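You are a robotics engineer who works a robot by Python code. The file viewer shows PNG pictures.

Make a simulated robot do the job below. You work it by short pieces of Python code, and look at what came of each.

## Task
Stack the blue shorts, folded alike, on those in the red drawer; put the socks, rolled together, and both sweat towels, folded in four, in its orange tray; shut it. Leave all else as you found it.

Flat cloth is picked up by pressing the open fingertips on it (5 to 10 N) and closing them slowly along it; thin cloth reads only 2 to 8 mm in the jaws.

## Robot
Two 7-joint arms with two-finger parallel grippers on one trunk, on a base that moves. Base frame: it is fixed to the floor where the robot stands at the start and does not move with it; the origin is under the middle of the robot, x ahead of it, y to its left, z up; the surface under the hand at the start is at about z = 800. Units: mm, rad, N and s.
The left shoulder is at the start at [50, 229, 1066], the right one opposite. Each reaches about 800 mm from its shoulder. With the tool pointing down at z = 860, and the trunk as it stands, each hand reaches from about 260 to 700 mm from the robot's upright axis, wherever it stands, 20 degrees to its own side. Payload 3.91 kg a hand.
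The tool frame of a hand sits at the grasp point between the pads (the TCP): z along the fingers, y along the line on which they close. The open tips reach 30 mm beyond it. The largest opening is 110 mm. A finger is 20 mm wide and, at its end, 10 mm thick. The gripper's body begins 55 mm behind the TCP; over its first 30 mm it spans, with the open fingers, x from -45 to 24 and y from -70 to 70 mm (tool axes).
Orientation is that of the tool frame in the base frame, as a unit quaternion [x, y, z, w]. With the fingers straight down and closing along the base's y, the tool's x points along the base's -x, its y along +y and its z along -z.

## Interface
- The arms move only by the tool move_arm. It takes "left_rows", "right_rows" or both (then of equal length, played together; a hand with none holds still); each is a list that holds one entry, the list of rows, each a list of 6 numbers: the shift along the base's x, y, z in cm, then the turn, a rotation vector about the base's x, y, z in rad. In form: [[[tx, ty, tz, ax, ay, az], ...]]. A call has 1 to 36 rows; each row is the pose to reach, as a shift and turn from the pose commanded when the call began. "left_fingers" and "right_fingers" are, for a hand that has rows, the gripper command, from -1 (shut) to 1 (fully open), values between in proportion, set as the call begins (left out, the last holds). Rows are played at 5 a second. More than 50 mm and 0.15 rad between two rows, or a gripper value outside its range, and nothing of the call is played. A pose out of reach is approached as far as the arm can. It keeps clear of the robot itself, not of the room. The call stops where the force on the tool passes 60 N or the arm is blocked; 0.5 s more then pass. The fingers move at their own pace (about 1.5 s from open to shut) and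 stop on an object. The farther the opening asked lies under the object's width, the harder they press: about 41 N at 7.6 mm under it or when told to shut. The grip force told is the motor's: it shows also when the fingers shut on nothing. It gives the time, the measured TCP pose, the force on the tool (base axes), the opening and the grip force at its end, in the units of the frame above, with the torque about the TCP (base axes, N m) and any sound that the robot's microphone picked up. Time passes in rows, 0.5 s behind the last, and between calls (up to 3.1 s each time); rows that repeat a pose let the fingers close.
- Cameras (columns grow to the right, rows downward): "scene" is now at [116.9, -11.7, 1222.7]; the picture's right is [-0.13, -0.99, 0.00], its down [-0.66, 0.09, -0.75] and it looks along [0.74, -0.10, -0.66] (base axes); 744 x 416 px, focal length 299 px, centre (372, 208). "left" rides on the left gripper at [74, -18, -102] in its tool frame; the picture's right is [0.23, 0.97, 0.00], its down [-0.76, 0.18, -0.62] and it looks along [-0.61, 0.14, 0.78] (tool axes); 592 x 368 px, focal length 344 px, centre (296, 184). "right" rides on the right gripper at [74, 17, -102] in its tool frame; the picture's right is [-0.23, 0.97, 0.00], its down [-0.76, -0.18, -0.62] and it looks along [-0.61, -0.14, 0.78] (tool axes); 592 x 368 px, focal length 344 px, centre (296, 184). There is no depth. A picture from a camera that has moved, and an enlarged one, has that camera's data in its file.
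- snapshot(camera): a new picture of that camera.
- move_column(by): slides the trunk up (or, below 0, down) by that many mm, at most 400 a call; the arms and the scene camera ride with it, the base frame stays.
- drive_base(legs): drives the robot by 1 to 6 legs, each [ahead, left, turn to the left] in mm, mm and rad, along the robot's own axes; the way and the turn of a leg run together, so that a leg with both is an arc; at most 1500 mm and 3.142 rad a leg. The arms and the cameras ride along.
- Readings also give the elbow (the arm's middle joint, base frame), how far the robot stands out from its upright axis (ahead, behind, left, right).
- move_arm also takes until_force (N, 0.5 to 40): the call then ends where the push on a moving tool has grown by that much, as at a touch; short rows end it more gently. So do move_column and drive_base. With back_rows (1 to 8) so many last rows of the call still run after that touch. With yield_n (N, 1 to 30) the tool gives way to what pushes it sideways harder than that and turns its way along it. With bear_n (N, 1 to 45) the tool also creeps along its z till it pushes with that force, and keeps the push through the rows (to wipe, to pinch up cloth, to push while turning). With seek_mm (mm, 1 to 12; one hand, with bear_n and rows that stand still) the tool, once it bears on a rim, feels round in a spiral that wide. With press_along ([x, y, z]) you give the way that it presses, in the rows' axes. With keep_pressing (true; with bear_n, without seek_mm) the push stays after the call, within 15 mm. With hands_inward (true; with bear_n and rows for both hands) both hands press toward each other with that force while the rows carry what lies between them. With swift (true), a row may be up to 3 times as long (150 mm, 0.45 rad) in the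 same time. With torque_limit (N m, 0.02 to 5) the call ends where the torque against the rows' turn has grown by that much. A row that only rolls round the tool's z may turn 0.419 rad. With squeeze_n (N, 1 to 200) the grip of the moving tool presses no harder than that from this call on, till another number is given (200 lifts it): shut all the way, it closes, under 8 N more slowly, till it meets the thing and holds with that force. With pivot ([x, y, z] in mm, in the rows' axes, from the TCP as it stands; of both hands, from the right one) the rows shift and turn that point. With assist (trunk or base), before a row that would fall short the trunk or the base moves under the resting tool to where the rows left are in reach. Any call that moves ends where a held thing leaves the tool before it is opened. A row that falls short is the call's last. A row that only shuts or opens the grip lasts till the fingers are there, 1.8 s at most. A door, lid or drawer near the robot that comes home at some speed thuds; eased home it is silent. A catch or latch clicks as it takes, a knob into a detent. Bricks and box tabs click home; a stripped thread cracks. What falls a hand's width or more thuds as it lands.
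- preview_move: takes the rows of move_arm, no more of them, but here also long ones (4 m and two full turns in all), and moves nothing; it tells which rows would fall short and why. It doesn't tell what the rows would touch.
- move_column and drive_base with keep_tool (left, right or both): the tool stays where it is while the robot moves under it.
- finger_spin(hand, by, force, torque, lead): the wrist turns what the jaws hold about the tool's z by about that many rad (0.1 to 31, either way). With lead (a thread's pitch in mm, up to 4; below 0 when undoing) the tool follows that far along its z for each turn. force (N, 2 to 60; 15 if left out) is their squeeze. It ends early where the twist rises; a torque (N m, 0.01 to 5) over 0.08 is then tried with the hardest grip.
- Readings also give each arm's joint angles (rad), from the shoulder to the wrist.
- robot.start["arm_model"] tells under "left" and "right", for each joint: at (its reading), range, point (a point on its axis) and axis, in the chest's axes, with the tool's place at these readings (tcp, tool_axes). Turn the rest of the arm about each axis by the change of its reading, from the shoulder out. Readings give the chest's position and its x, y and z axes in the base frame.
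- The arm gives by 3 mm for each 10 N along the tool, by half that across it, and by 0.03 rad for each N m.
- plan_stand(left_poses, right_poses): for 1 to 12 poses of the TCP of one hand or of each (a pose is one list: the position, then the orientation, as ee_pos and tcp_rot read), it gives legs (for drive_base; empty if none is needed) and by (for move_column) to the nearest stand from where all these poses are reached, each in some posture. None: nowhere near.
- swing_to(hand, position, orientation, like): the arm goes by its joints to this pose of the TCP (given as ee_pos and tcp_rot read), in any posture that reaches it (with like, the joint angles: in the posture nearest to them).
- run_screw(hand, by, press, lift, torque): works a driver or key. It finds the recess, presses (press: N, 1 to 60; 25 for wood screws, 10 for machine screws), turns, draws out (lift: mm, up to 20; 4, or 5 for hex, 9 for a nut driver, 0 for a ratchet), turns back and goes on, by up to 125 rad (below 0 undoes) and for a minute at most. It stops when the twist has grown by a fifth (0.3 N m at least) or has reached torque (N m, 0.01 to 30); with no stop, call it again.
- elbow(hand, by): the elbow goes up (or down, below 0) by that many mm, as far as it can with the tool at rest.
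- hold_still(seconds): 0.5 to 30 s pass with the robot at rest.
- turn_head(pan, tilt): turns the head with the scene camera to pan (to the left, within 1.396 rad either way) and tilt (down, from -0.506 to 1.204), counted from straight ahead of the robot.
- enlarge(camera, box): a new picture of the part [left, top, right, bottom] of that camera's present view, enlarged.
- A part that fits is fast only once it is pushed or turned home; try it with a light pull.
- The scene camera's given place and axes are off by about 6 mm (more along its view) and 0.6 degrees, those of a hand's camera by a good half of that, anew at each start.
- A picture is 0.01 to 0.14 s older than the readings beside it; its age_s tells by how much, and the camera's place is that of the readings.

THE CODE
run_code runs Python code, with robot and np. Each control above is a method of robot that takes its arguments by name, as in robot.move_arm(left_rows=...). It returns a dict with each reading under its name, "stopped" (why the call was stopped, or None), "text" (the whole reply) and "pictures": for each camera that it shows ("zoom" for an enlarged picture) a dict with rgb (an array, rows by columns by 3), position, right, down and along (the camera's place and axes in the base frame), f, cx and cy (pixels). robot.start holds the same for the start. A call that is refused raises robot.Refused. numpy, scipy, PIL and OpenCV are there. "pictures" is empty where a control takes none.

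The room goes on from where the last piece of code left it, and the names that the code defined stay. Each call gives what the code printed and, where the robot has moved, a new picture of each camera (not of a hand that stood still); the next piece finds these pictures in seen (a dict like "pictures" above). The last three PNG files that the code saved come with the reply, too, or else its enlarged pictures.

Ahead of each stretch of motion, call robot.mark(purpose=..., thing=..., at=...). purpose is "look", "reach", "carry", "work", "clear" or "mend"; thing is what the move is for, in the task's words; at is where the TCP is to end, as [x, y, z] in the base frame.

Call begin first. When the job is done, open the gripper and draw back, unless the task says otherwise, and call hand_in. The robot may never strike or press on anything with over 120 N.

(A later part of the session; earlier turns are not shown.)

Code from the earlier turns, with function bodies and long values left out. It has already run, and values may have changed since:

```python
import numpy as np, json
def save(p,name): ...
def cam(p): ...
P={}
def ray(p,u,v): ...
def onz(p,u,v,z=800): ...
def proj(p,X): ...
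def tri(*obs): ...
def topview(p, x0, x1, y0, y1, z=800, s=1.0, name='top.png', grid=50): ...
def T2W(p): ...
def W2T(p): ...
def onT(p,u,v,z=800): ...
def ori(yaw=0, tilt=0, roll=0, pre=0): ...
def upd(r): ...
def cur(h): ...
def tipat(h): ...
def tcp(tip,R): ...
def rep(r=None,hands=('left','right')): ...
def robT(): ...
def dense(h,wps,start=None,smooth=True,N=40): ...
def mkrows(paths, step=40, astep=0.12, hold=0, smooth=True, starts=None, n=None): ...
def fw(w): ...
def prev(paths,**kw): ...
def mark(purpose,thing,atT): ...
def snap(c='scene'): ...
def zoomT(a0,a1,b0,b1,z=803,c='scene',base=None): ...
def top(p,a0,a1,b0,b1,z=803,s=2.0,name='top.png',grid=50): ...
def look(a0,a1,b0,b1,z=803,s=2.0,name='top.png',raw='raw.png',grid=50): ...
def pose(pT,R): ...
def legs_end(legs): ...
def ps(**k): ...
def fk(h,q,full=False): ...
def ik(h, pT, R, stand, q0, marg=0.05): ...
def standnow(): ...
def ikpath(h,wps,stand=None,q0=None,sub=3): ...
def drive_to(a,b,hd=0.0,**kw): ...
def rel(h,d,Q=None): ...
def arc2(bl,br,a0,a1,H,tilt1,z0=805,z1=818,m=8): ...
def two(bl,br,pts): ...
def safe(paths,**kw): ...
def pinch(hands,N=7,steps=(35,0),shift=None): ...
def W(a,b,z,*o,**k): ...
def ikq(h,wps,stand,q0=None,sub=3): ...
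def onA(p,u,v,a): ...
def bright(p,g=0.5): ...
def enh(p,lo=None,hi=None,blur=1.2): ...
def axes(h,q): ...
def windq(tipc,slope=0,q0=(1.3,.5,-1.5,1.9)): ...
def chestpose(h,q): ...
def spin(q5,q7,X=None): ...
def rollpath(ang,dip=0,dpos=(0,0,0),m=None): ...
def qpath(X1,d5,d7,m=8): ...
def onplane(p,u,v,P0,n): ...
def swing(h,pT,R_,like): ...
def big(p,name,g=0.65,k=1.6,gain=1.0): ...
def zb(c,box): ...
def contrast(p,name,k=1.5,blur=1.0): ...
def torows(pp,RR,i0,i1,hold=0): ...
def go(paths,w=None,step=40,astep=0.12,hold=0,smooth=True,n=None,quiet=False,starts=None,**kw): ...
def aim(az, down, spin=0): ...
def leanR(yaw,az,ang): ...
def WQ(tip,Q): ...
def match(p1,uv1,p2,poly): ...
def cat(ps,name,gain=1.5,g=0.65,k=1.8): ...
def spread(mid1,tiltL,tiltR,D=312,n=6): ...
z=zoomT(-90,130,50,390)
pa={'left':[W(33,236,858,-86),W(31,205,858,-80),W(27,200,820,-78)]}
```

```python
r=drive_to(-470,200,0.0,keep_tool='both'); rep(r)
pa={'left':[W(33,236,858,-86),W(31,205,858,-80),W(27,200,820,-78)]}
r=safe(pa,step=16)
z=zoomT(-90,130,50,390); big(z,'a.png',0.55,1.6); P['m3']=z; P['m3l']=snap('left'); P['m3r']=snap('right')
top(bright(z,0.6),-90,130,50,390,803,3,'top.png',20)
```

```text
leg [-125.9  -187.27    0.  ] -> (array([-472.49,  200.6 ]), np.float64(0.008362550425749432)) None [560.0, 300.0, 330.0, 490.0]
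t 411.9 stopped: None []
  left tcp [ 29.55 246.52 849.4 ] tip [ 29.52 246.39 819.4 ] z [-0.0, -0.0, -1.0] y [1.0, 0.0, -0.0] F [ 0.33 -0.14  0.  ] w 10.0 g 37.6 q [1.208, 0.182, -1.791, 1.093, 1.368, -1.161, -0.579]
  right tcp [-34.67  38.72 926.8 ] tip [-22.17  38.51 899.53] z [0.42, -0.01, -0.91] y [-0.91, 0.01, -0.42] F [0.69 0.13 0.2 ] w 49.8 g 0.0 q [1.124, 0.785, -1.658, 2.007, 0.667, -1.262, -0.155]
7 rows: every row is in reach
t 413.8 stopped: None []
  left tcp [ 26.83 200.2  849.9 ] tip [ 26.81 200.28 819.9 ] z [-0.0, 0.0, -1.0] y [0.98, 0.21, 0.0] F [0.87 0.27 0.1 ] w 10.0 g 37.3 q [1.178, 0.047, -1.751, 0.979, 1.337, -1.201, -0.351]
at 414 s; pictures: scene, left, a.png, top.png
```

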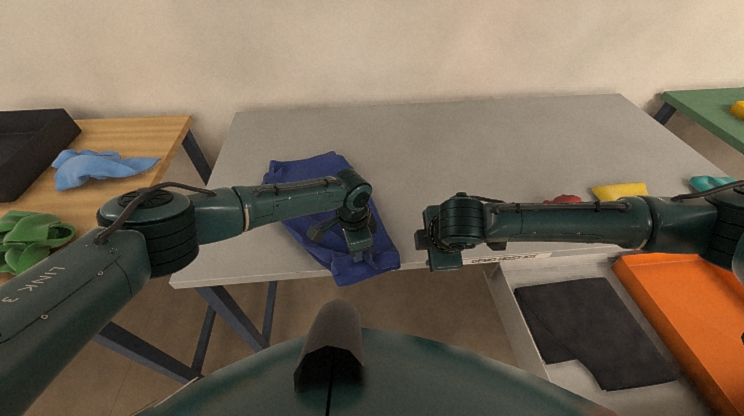

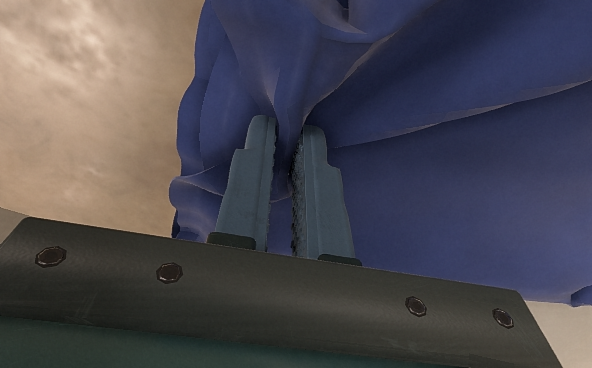

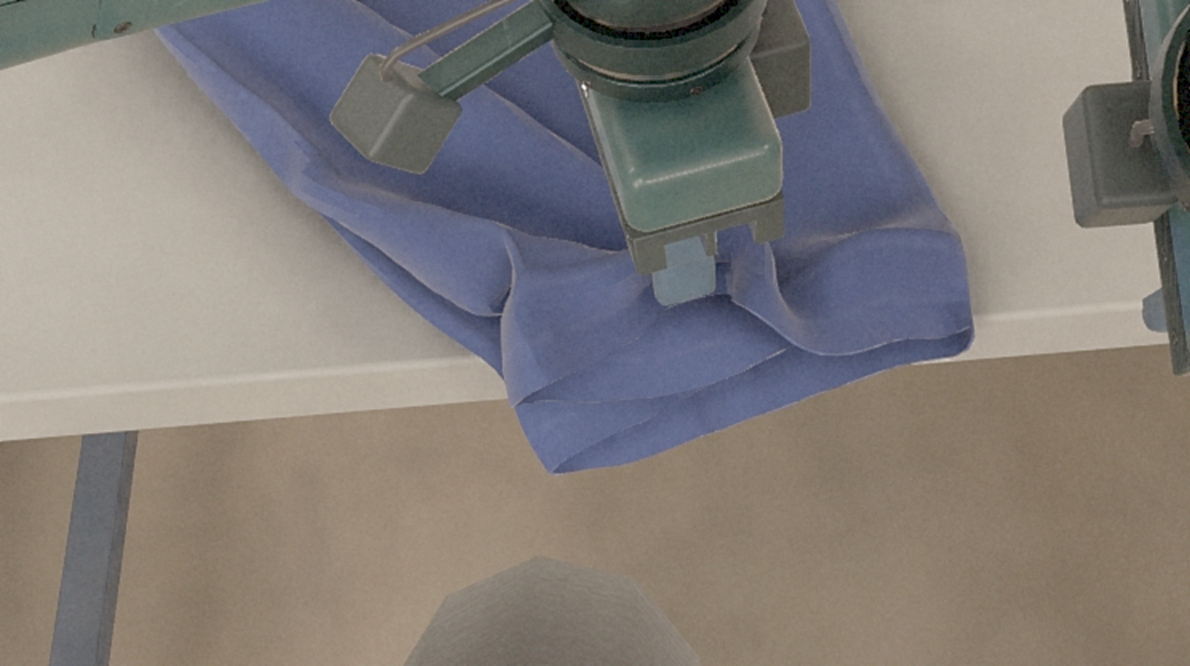

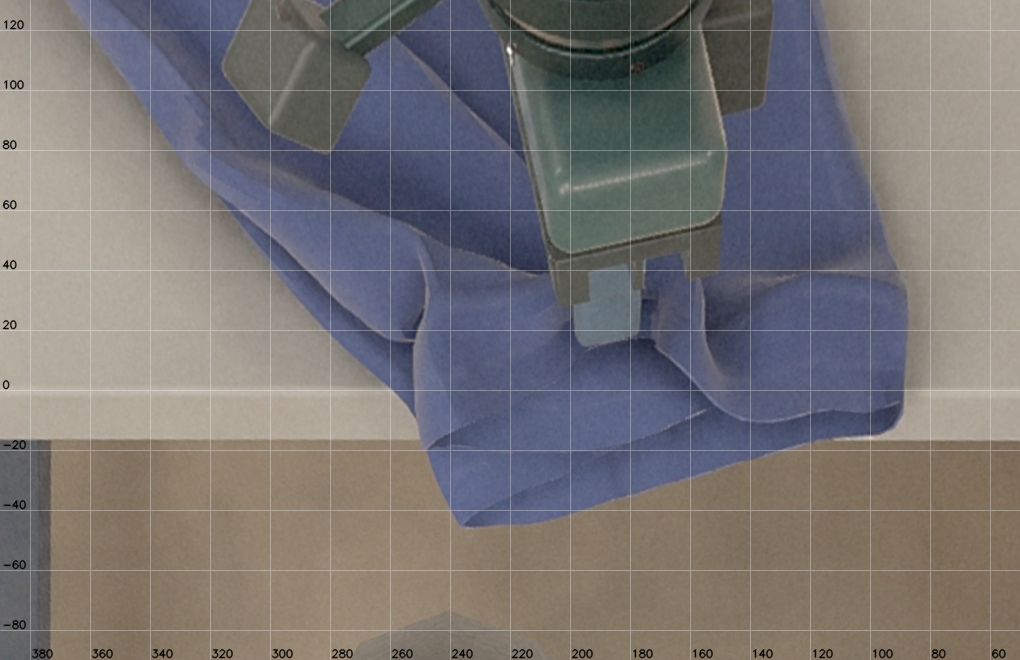

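```python
r=go({'left':[W(14,196,818,-78)]},step=8,quiet=True)
r=go({'left':[W(8,195,820,-78)]},w={'left':56},n=1,hold=2,quiet=True)
pa={'left':[W(2,197,868,-78),W(-70,205,880,10,35,0,-90),W(-110,205,825,12,72,0,-90)]}
mark('reach','blue shorts',tuple(W(-8,228,800,12,80,0,-90)[0]))
ikpath('left',[cur('left')]+pa['left'])
r=safe(pa,step=30,astep=0.14)
z=zoomT(-90,130,50,390); big(z,'a.png',0.55,1.6); P['m4']=z; P['m4l']=snap('left'); P['m4r']=snap('right')
top(bright(z,0.6),-90,130,50,390,803,3,'top.png',20)
```

```text
left [  7. 195. 850.] err 0.0 0.000 [1.19, 0.06, -1.79, 1.07, 1.34, -1.19, -0.28] elbow [-137.  432. 1156.]
left [  2. 197. 898.] err 0.0 0.000 [1.28, 0.12, -1.76, 1.23, 1.36, -1.27, -0.2] elbow [-129.  451. 1182.]
left [-87. 202. 905.] err 0.0 0.000 [1.26, 0.13, -2.01, 1.85, 0.57, -1.53, 0.57] elbow [-132.  455. 1172.]
left [-138.  199.  834.] err 0.0 0.000 [0.83, -0.09, -2.29, 1.47, -0.14, -1.96, 0.78] elbow [-207.  389. 1057.]
11 rows: every row is in reach
t 418.3 stopped: None []
  left tcp [-137.78  198.71  834.1 ] tip [-109.85  204.62  824.88] z [0.93, 0.2, -0.31] y [0.3, 0.07, 0.95] F [ 0.73 -1.18  0.3 ] w 56.5 g 0.0 q [0.909, -0.166, -2.416, 1.471, 0.042, -1.965, 0.922]
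at 418 s; pictures: scene, left, a.png, top.png
```

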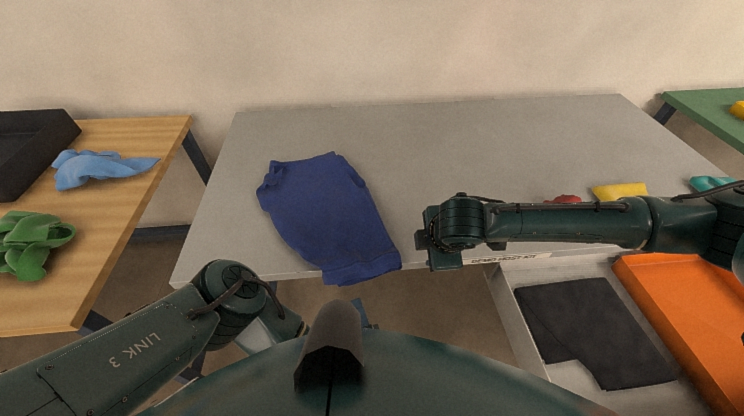

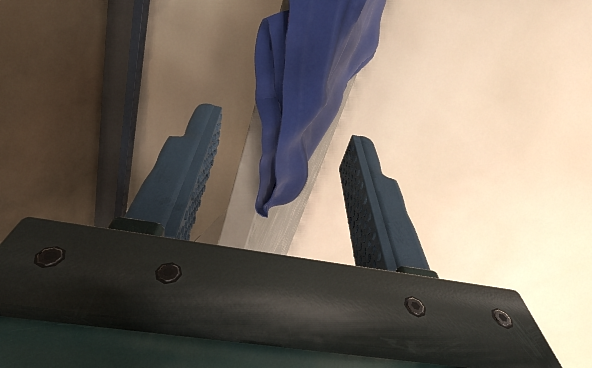

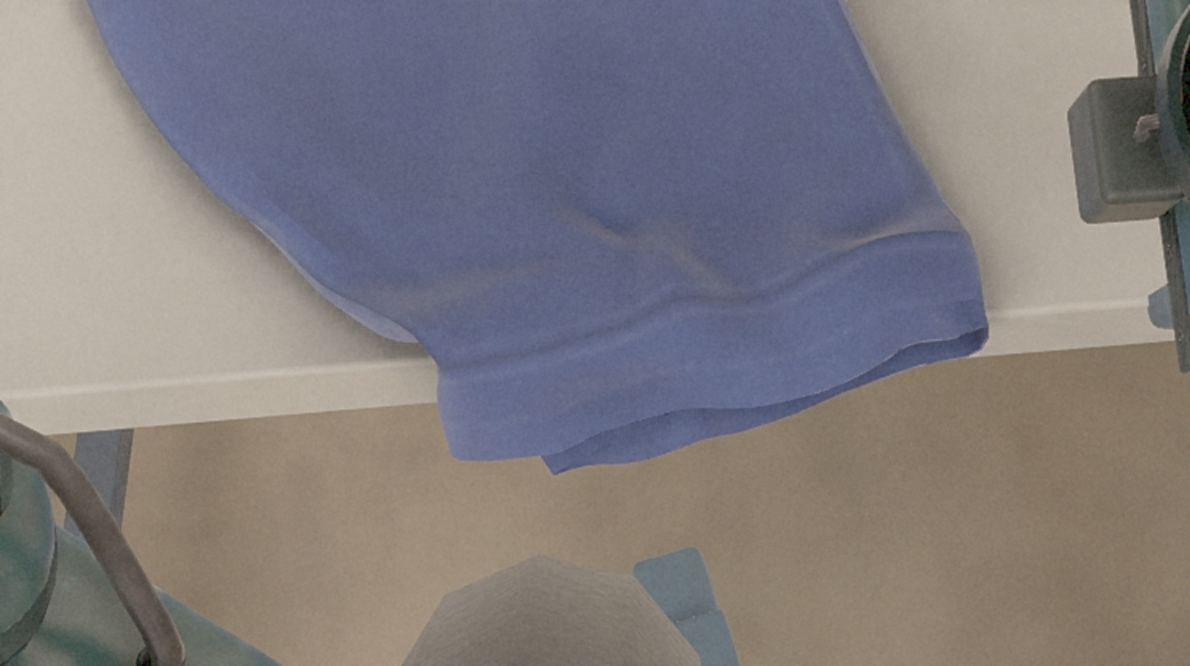

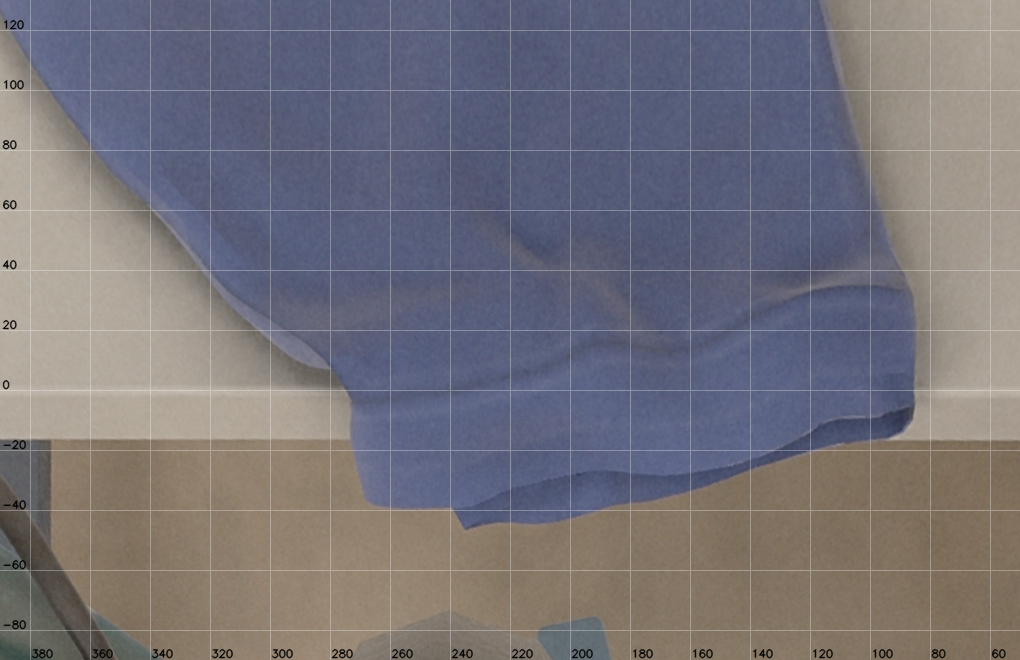

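```python
z=P['m4']; pl=P['m4l']
for n,(uv1,uv2) in dict(L=((556,473),(263,19)),C=((985,345),(263,213))).items():
    X,e=tri((z,uv1[0]/1.6,uv1[1]/1.6),(pl,uv2[0]+9,uv2[1]-10)); print(n,np.round(W2T(X)),e)
    X,e=tri((z,uv1[0]/1.6,uv1[1]/1.6),(pl,uv2[0],uv2[1])); print(n,np.round(W2T(X)),e)
for a,b,zz in [(0,230,801),(0,100,801),(0,230,761),(0,100,761),(-40,236,801)]: print((a,b,zz),np.round(proj(pl,T2W([a,b,zz]))))
z2=zb('left',[190,0,400,260]); big(z2,'a.png',0.55,1.4)
p0,Q0=cur('left'); print([np.round(proj(z,T2W(p0+Q0.apply([0,s*33,30])))*1.6) for s in(-1,1)])
```

```text
L [-31. 242. 774.] [array([-10.5,  -0. ]), array([-3.4,  9.7])]
L [-29. 239. 770.] [array([-3.7, -0.2]), array([-1.3,  3.4])]
C [ -6.  96. 803.] [array([-17. ,  -8.7]), array([-6.3, 10.5])]
C [ -8.  91. 800.] [array([-7.5, -4.4]), array([-3. ,  4.7])]
(0, 230, 801) [313.  51.]
(0, 100, 801) [267. 205.]
(0, 230, 761) [261.  33.]
(0, 100, 761) [225. 188.]
(-40, 236, 801) [303.  43.]
[array([668., 700.]), array([640., 551.])]
at 418 s; pictures: a.png
```

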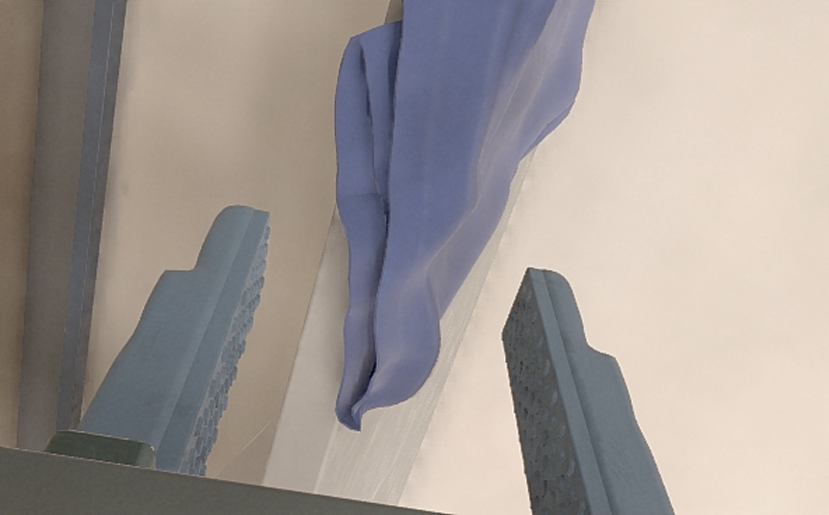

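```python
pa={'left':[W(-72,220,797,10,76,0,-90),W(-42,226,790,9,81,0,-90),W(-8,231,790,8,84,0,-90)]}
ikpath('left',[cur('left')]+pa['left'])
r=safe(pa,w={'left':66},step=[20,14,12])
z=zoomT(-90,100,120,340); big(z,'a.png',0.55,1.4); P['m5']=z; P['m5l']=snap('left')
z2=zb('left',[150,0,450,260]); big(z2,'b.png',0.55,1.4)
```

```text
left [-138.  199.  834.] err 0.0 0.000 [0.94, -0.21, -2.46, 1.46, 0.11, -1.96, 0.97] elbow [-191.  356. 1085.]
left [-101.  215.  804.] err 0.0 0.000 [0.9, -0.18, -2.52, 1.29, 0.02, -1.83, 0.98] elbow [-197.  365. 1074.]
left [-71. 221. 795.] err 0.0 0.000 [0.85, -0.17, -2.52, 1.13, -0.08, -1.77, 0.97] elbow [-207.  368. 1063.]
left [-38. 227. 793.] err 0.0 0.000 [0.84, -0.16, -2.52, 1.0, -0.13, -1.68, 0.98] elbow [-208.  370. 1061.]
8 rows: every row is in reach
t 420.3 stopped: None []
  left tcp [-37.04 226.77 793.4 ] tip [ -7.51 230.91 790.1 ] z [0.98, 0.14, -0.11] y [0.11, 0.02, 0.99] F [ 0.65 -1.3   0.4 ] w 66.5 g 0.1 q [0.709, -0.017, -2.173, 1.023, -0.497, -1.627, 0.791]
at 420 s; pictures: scene, left, a.png, b.png
```

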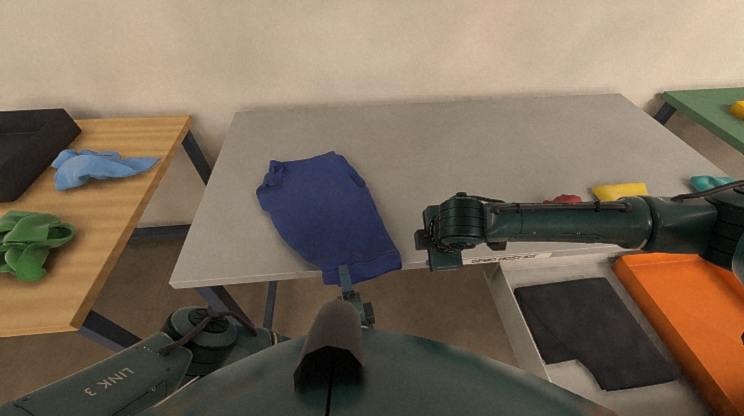

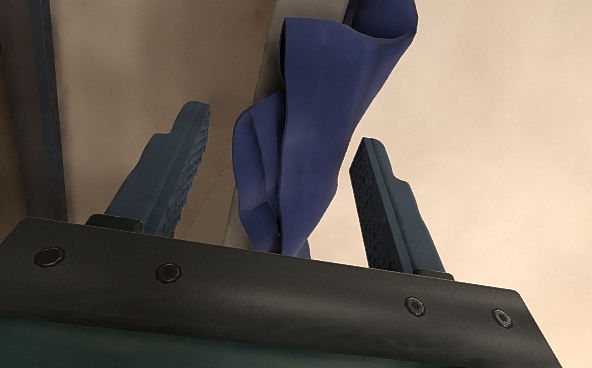

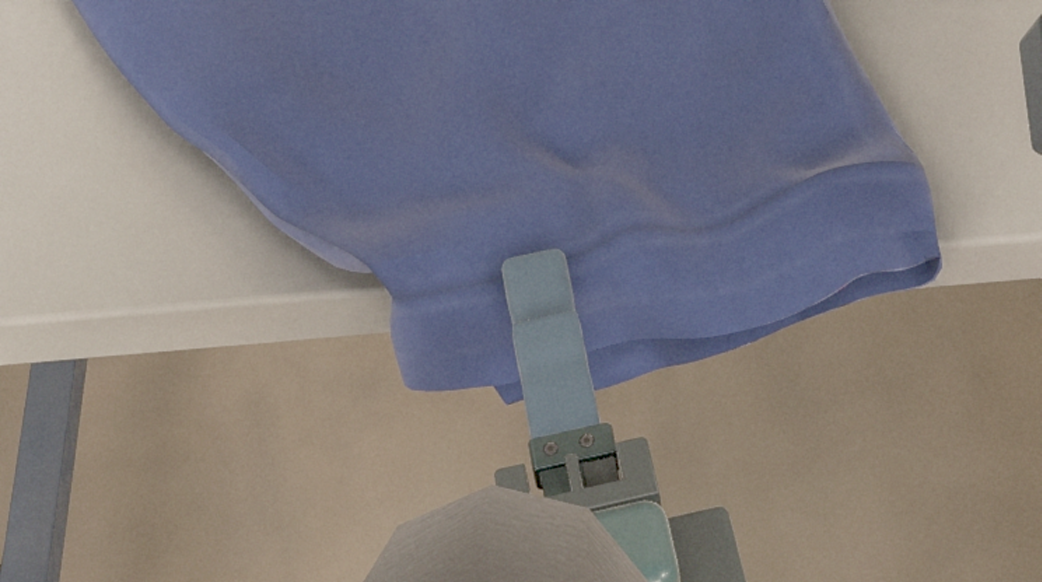

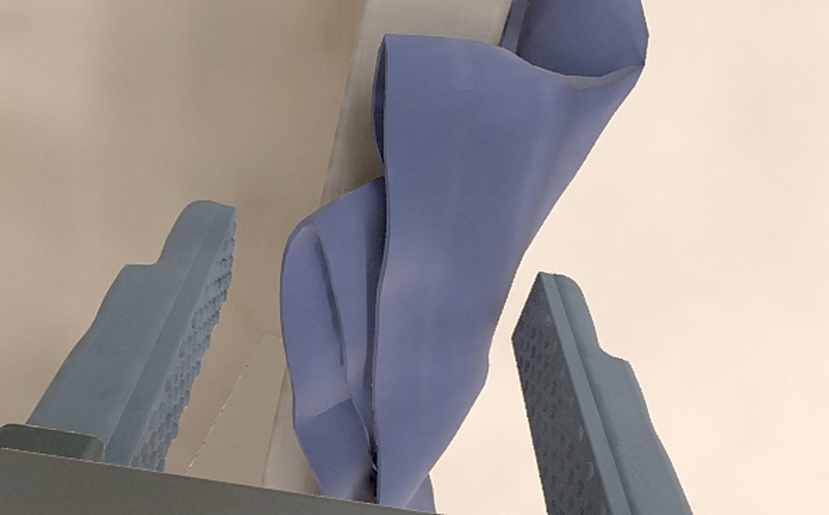

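```python
r=go({'left':[W(-8,232,799,8,84,0,-90)]},w={'left':36},n=2,hold=1,quiet=True)
r=go({'left':[W(-8,232,806,8,84,0,-90)]},w={'left':0},n=2,hold=4)
z=zoomT(-90,100,60,340); big(z,'a.png',0.55,1.4)
z2=zb('left',[190,0,400,260]); big(z2,'b.png',0.55,1.4)
```

```text
t 422.7 stopped: None []
  left tcp [-37.85 228.35 808.9 ] tip [ -8.29 232.49 805.84] z [0.99, 0.14, -0.1] y [0.1, 0.01, 0.99] F [ 0.85 -1.26  0.8 ] w 6.5 g 14.4 q [0.742, 0.016, -2.162, 1.117, -0.499, -1.665, 0.759]
at 423 s; pictures: scene, left, a.png, b.png
```

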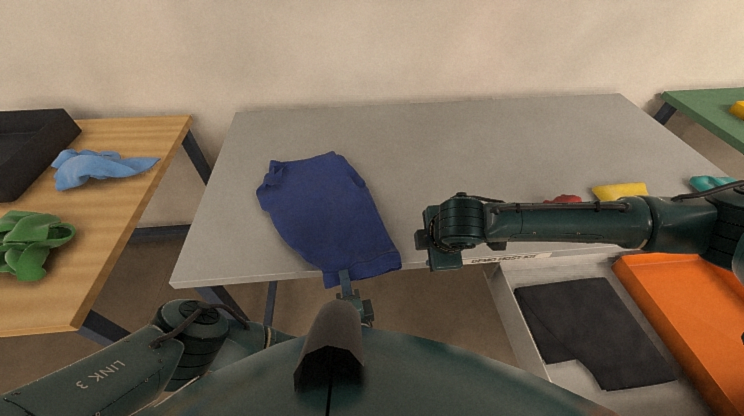

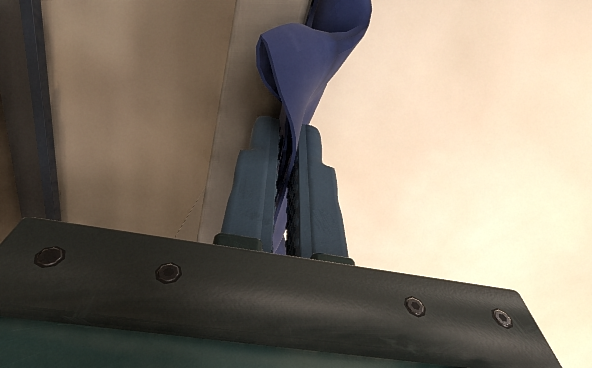

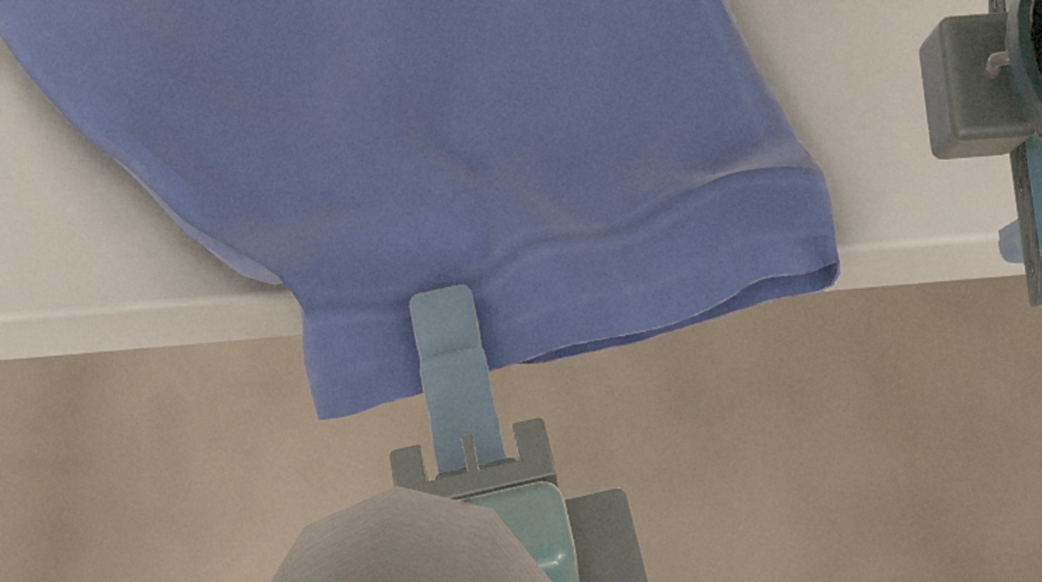

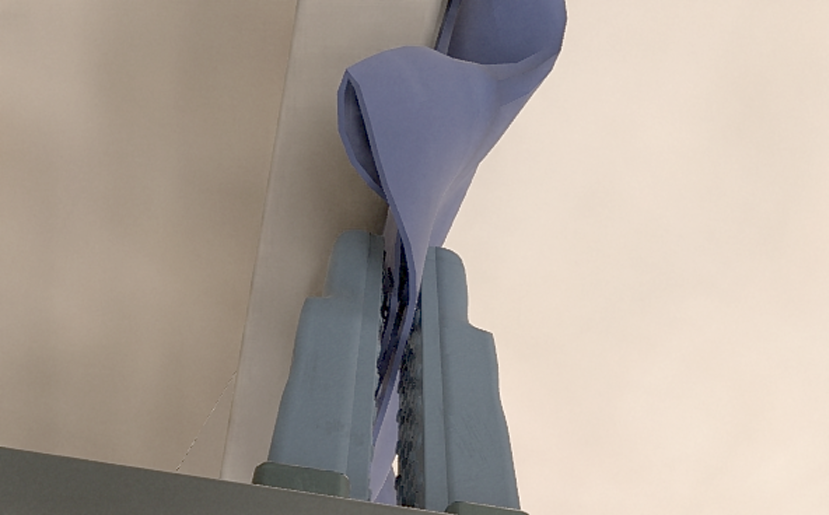

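```python
pa={'left':[W(-9,270,807,2,83,0,-90),W(-11,315,807,-5,82,0,-90)],'right':[W(-85,95,870,0,48,0,90),W(-100,160,805,0,72,0,90)]}
for h in pa: ikpath(h,[cur(h)]+pa[h])
mark('reach','blue shorts',tuple(W(-8,188,800,0,82,0,90)[0]))
r=safe(pa,w={'right':66},step=22,astep=0.10)
z=zoomT(-90,130,110,400); big(z,'a.png',0.55,1.6); P['m6']=z; P['m6r']=snap('right')
top(bright(z,0.6),-90,130,110,400,803,3,'top.png',20)
```

```text
left [-38. 228. 809.] err 0.0 0.000 [0.74, 0.0, -2.16, 1.11, -0.5, -1.66, 0.76] elbow [-223.  417. 1039.]
left [-39. 269. 811.] err 0.0 0.000 [0.81, 0.16, -2.23, 1.29, -0.56, -1.62, 0.8] elbow [-209.  466. 1054.]
left [-41. 318. 811.] err 0.0 0.000 [0.89, 0.32, -2.34, 1.42, -0.66, -1.55, 0.88] elbow [-201.  515. 1076.]
right [-35.  39. 927.] err 0.0 0.000 [1.12, 0.8, -1.66, 2.01, 0.67, -1.26, -0.16] elbow [-211. -234. 1174.]
right [-107.   95.  890.] err 0.0 0.000 [0.84, 0.63, -1.84, 2.12, -0.16, -1.51, 0.24] elbow [-228. -194. 1097.]
right [-129.  160.  814.] err 0.0 0.000 [0.61, 0.28, -2.02, 1.58, -0.69, -1.64, 0.52] elbow [-254.  -95. 1022.]
10 rows: every row is in reach
t 425.6 stopped: None []
  left tcp [-40.87 317.85 811.3 ] tip [-11.27 315.38 807.12] z [0.99, -0.08, -0.14] y [0.14, -0.01, 0.99] F [ 0.4  -1.55  0.9 ] w 6.5 g 15.2 q [0.801, 0.393, -2.178, 1.422, -0.784, -1.482, 0.798]
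  right tcp [-128.15  159.73  814.6 ] tip [-99.62 159.63 805.31] z [0.95, -0.0, -0.31] y [-0.31, 0.0, -0.95] F [0.69 0.13 0.  ] w 65.8 g 0.1 q [0.613, 0.271, -2.018, 1.574, -0.686, -1.646, 0.513]
at 426 s; pictures: scene, right, left, a.png, top.png
```

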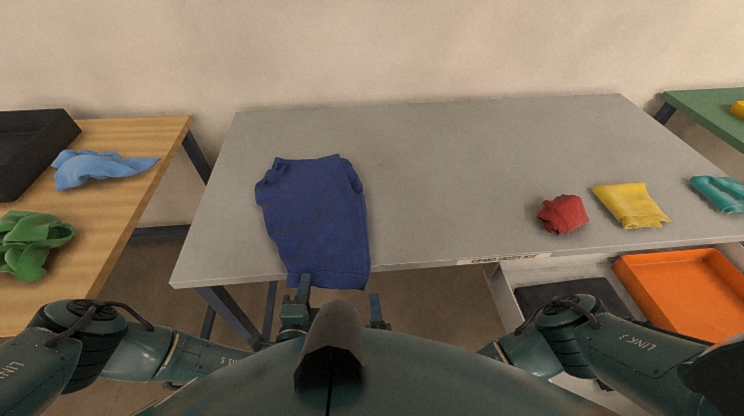

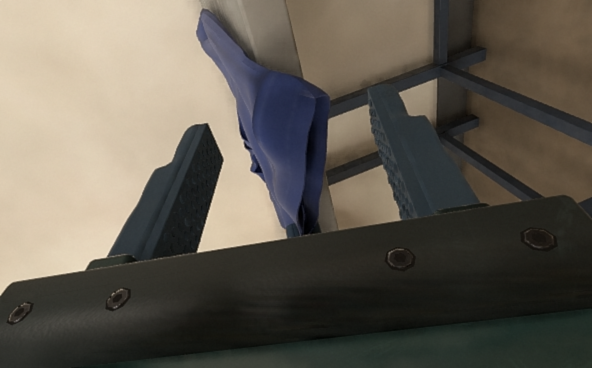

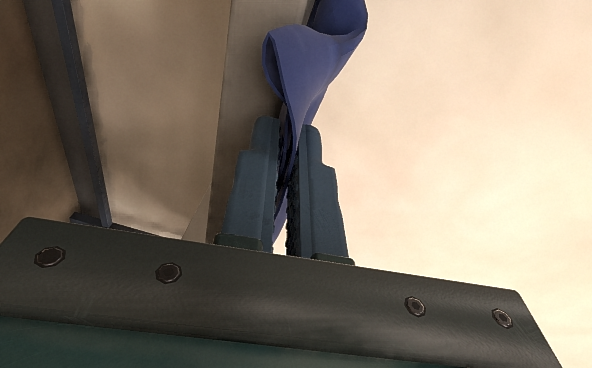

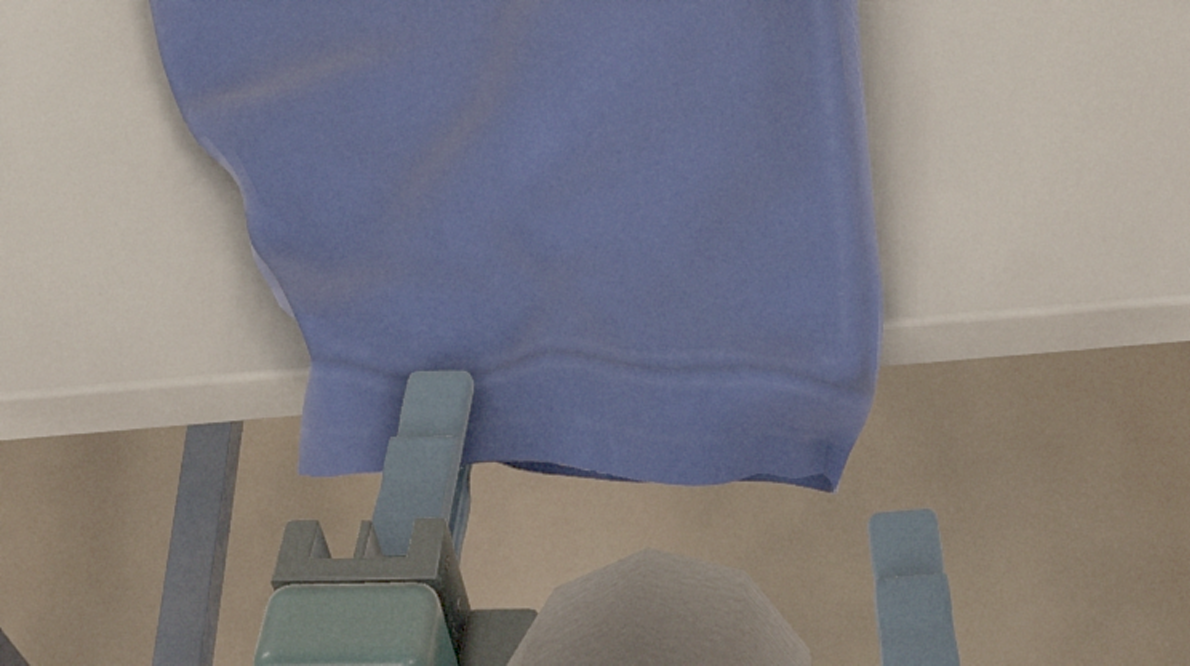

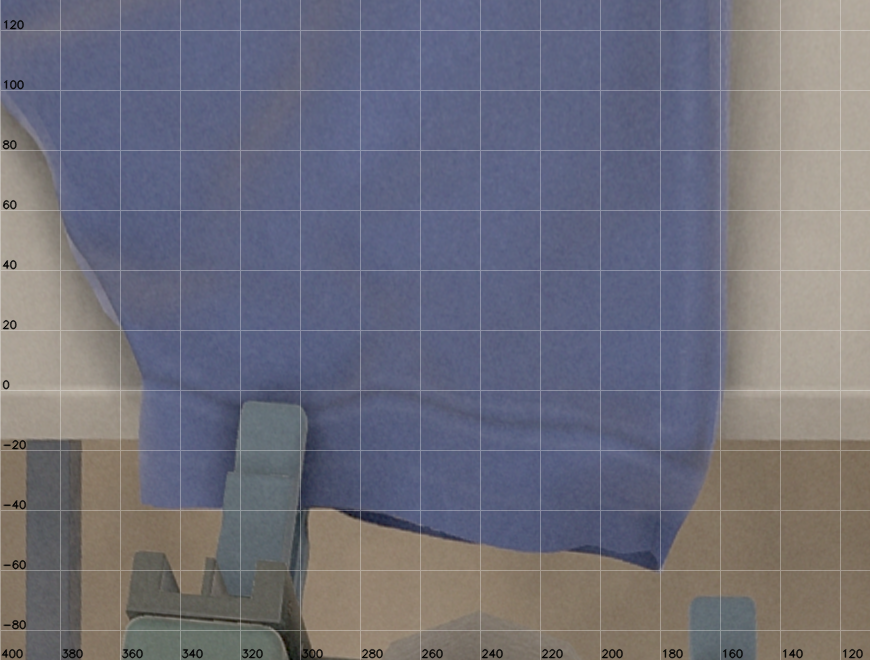

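```python
z=P['m6']; pr=P['m6r']
for du,dv in((0,0),(12,20)):
    X,e=tri((z,835/1.6,490/1.6),(pr,329+du,97+dv)); print(np.round(W2T(X)),e)
for a,b,zz in [(0,160,801),(0,160,774),(0,100,801),(0,100,774)]: print((a,b,zz),np.round(proj(pr,T2W([a,b,zz]))))
z2=zb('right',[180,0,420,250]); big(z2,'a.png',0.55,1.4)
```

```text
[-42. 178. 769.] [array([ 2.1, -1.7]), array([1.3, 2. ])]
[-47. 184. 769.] [array([-7.7,  7.2]), array([-5.4, -7.4])]
(0, 160, 801) [258.  69.]
(0, 160, 774) [296.  56.]
(0, 100, 801) [227. -34.]
(0, 100, 774) [272. -48.]
at 426 s; pictures: a.png
```

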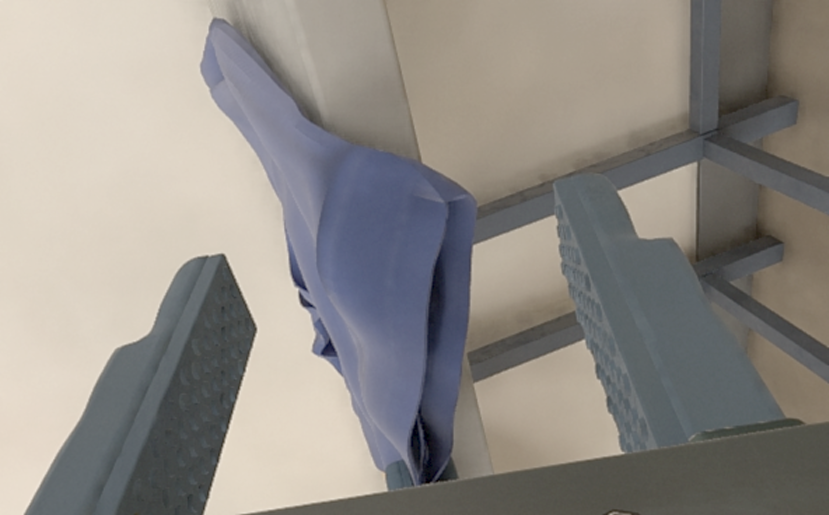

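```python
pa={'right':[W(-68,176,790,0,79,0,90),W(-42,184,787,0,82,0,90),W(-15,186,787,0,83,0,90)]}
r=safe(pa,step=[18,14,12])
z2=zb('right',[150,0,450,260]); big(z2,'b.png',0.55,1.2)
z=zoomT(-90,100,110,400); big(z,'a.png',0.55,1.2)
```

```text
7 rows: every row is in reach
t 427.6 stopped: None []
  right tcp [-45.06 185.86 791.  ] tip [-15.27 185.88 787.46] z [0.99, 0.0, -0.12] y [-0.12, -0.0, -0.99] F [ 0.26  0.25 -0.2 ] w 65.8 g 0.0 q [0.607, 0.079, -1.977, 1.08, -0.789, -1.482, 0.682]
at 428 s; pictures: scene, right, b.png, a.png
```

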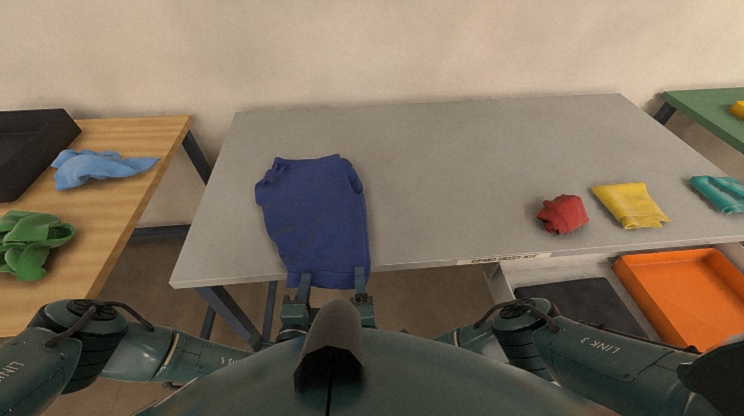

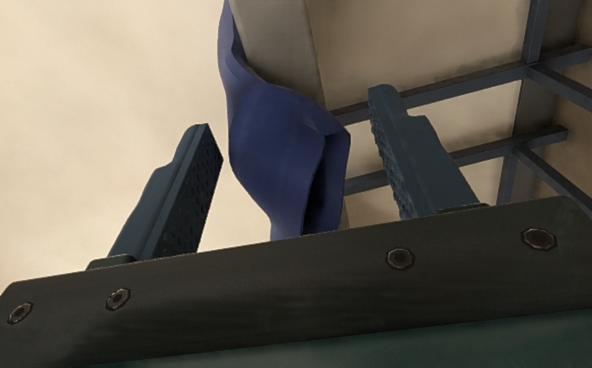

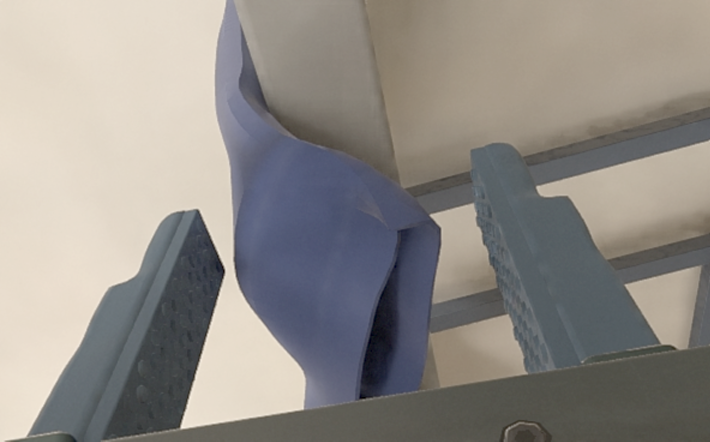

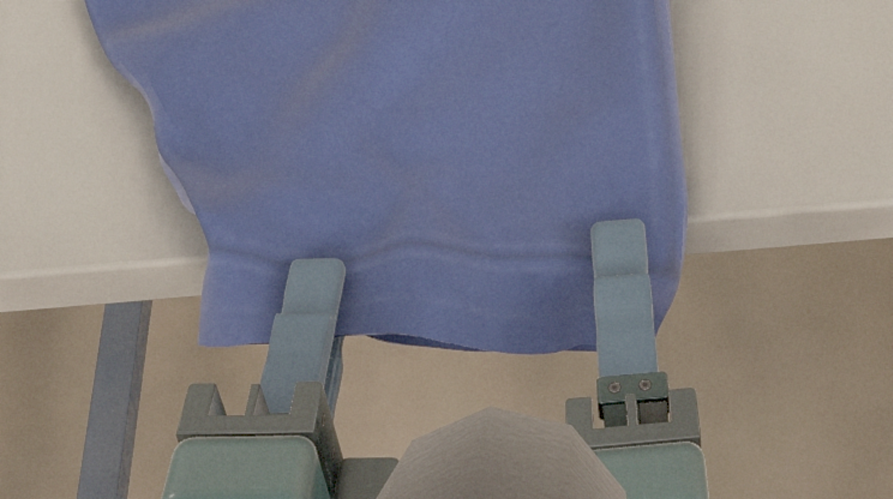

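```python
r=go({'right':[W(-16,184,799,-3,83,0,90)]},w={'right':36},n=2,hold=1,quiet=True)
r=go({'right':[W(-18,183,806,-4,83,0,90)]},w={'right':0},n=2,hold=5)
z=zoomT(-90,100,110,400); big(z,'a.png',0.55,1.4)
z2=zb('right',[190,0,400,260]); big(z2,'b.png',0.55,1.2)
rep()
```

```text
t 429.9 stopped: None []
  right tcp [-48.47 186.13 809.6 ] tip [-18.76 184.07 806.  ] z [0.99, -0.07, -0.12] y [-0.12, 0.02, -0.99] F [0.32 0.47 0.3 ] w 4.5 g 41.1 q [0.623, 0.08, -1.957, 1.157, -0.738, -1.567, 0.634]
  left tcp [-40.97 317.83 811.3 ] tip [-11.37 315.36 807.12] z [0.99, -0.08, -0.14] y [0.14, -0.01, 0.99] F [ 0.49 -1.53  0.8 ] w 6.5 g 14.9 q [0.799, 0.391, -2.178, 1.421, -0.784, -1.482, 0.799]
  right tcp [-48.47 186.13 809.6 ] tip [-18.76 184.07 806.  ] z [0.99, -0.07, -0.12] y [-0.12, 0.02, -0.99] F [0.32 0.47 0.3 ] w 4.5 g 41.1 q [0.623, 0.08, -1.957, 1.157, -0.738, -1.567, 0.634]
at 430 s; pictures: scene, right, a.png, b.png
```

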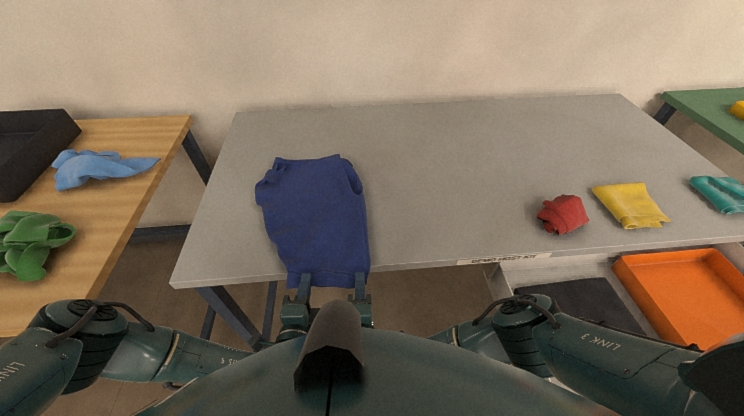

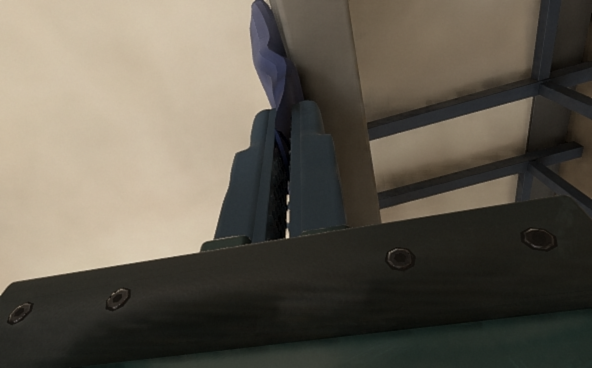

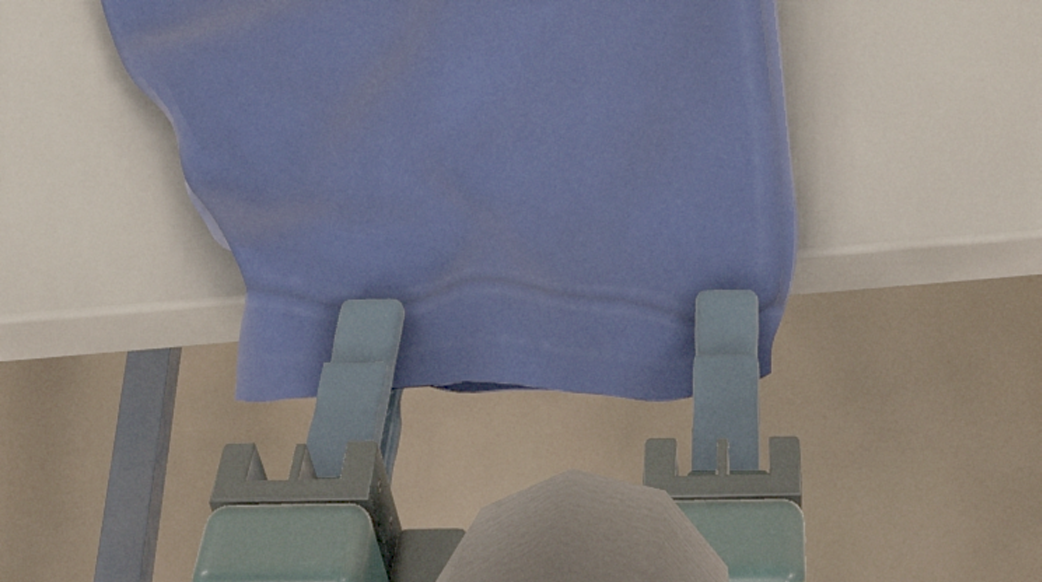

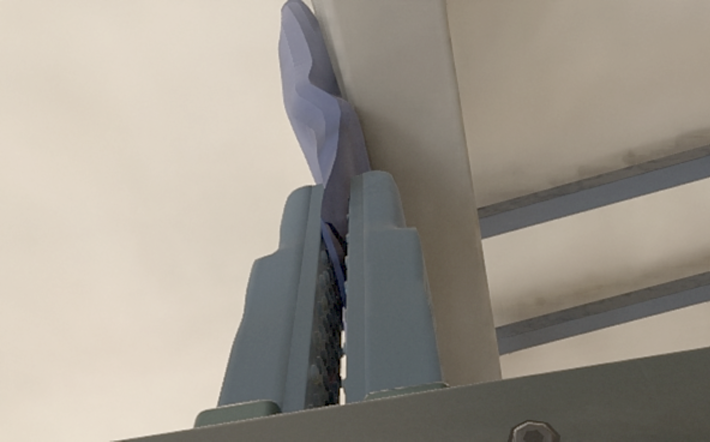

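```python
pts=[(15,860,76),(70,990,56),(115,1140,40),(130,1295,30)]
pa={'left':[W(a+(5 if i==0 else 0),312,z_,0,t,0,-90) for i,(a,z_,t) in enumerate(pts)],'right':[W(a,180,z_,0,t,0,90) for a,z_,t in pts]}
mark('carry','blue shorts',tuple(W(-270,-385,660,0,35,0,-90)[0]))
r=safe(pa,step=30)
r=upd(robot.turn_head(pan=0.0,tilt=0.55))
z=zb('scene',[250,70,450,330]); big(z,'a.png',0.55,1.6); P['h1']=z
```

```text
19 rows: every row is in reach
t 434.4 stopped: None []
  left tcp [ 115.71  311.71 1320.6 ] tip [ 130.66  311.63 1294.59] z [0.5, -0.0, -0.87] y [0.87, -0.01, 0.5] F [ 0.66 -0.79 -1.7 ] w 6.2 g 13.9 q [1.946, 0.417, -1.463, 1.333, 1.433, -1.581, -0.672]
  right tcp [ 115.41  179.64 1321.2 ] tip [ 130.33  179.53 1295.17] z [0.5, -0.0, -0.87] y [-0.87, -0.01, -0.5] F [ 0.79  0.66 -0.7 ] w 4.2 g 41.2 q [1.738, 0.096, -1.084, 1.155, 1.051, -1.813, -0.668]
at 436 s; pictures: scene, right, left, a.png
```

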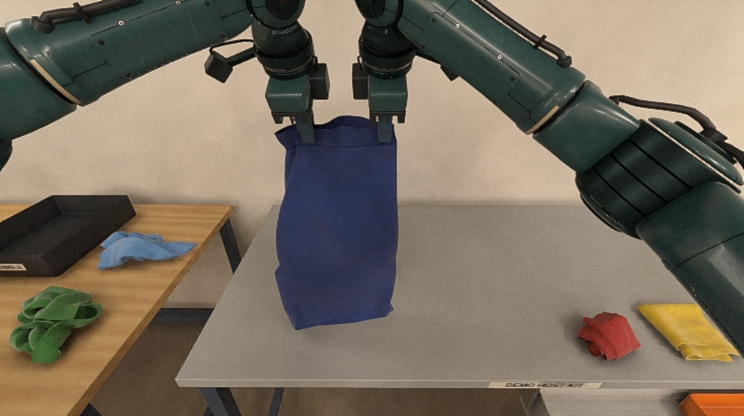

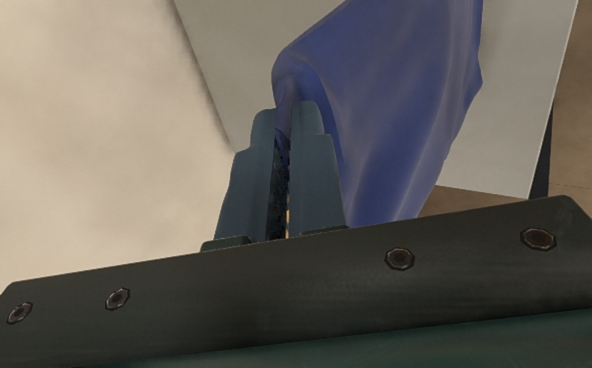

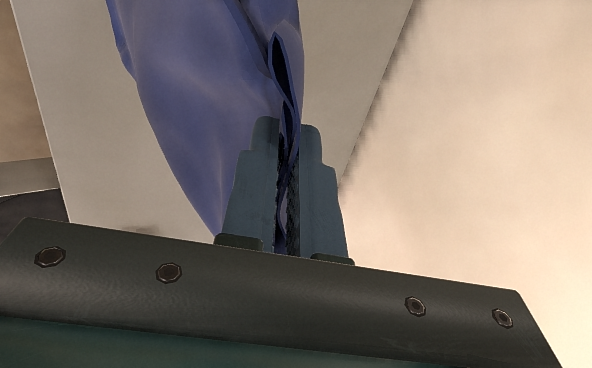

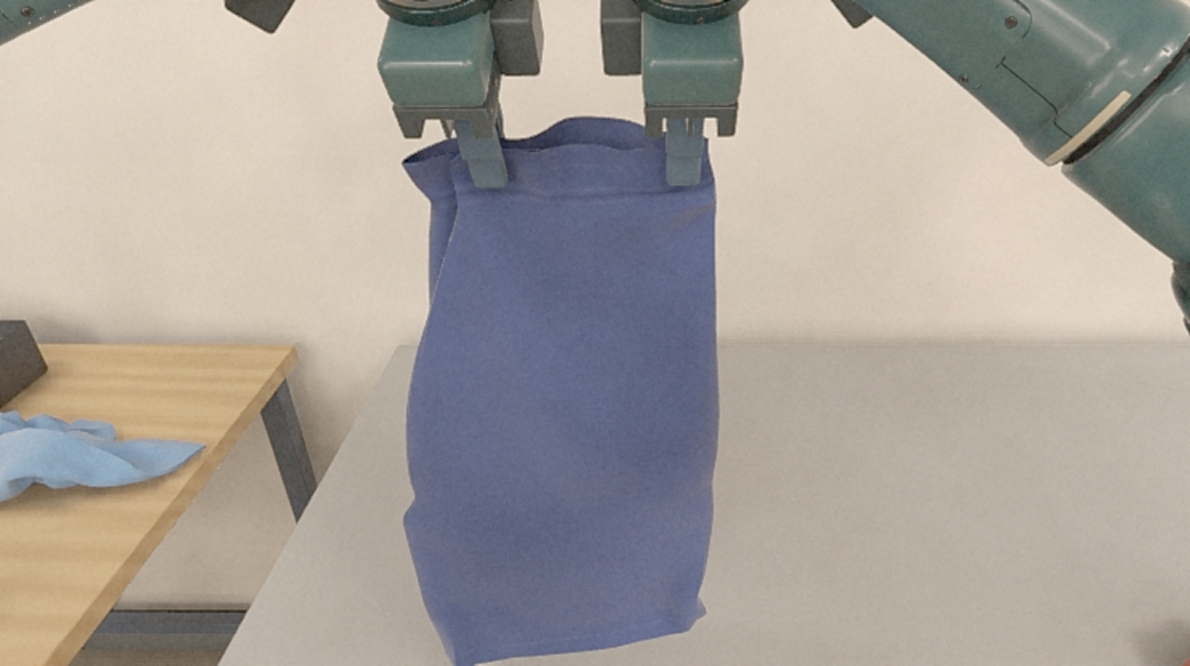

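```python
z=zb('scene',[255,200,425,345]); big(z,'a.png',0.5,1.4); P['h2']=z
z2=zb('left',[90,0,330,200]); big(z2,'b.png',0.5,1.4)
p=snap('scene'); pr=snap('right'); pl=snap('left')
for n,(u,v) in dict(hemL=(296,329),hemR=(388,317),hemR2=(393,308),notch=(275,273),side=(277,235),fold=(398,240)).items(): print(n,np.round(onA(p,u,v,135)))
print(W2T(tri((p,393,308),(pr,483,82))[0]), tri((p,393,308),(pr,483,82))[1])
print(W2T(tri((p,388,317),(pr,483,82))[0]), tri((p,388,317),(pr,483,82))[1])
for b in(440,400,300,180): print(b,np.round(proj(pl,T2W([135,b,850]))),np.round(proj(pr,T2W([135,b,850]))))
```

```text
hemL [135. 392. 791.]
hemR [135. 161. 837.]
hemR2 [135. 150. 870.]
notch [135. 413. 982.]
side [ 135.  391. 1086.]
fold [ 135.  147. 1074.]
[  44.32  211.19 1047.42] [array([-27.2, -25.8]), array([ 61.5, -70.5])]
[  44.84  220.36 1025.21] [array([-27. , -26.4]), array([ 59.6, -67.3])]
440 [ 112. -216.] [456. 124.]
400 [ 116. -161.] [457. 103.]
300 [124. -51.] [461.  40.]
180 [131.  46.] [468. -59.]
at 438 s; pictures: a.png, b.png
```

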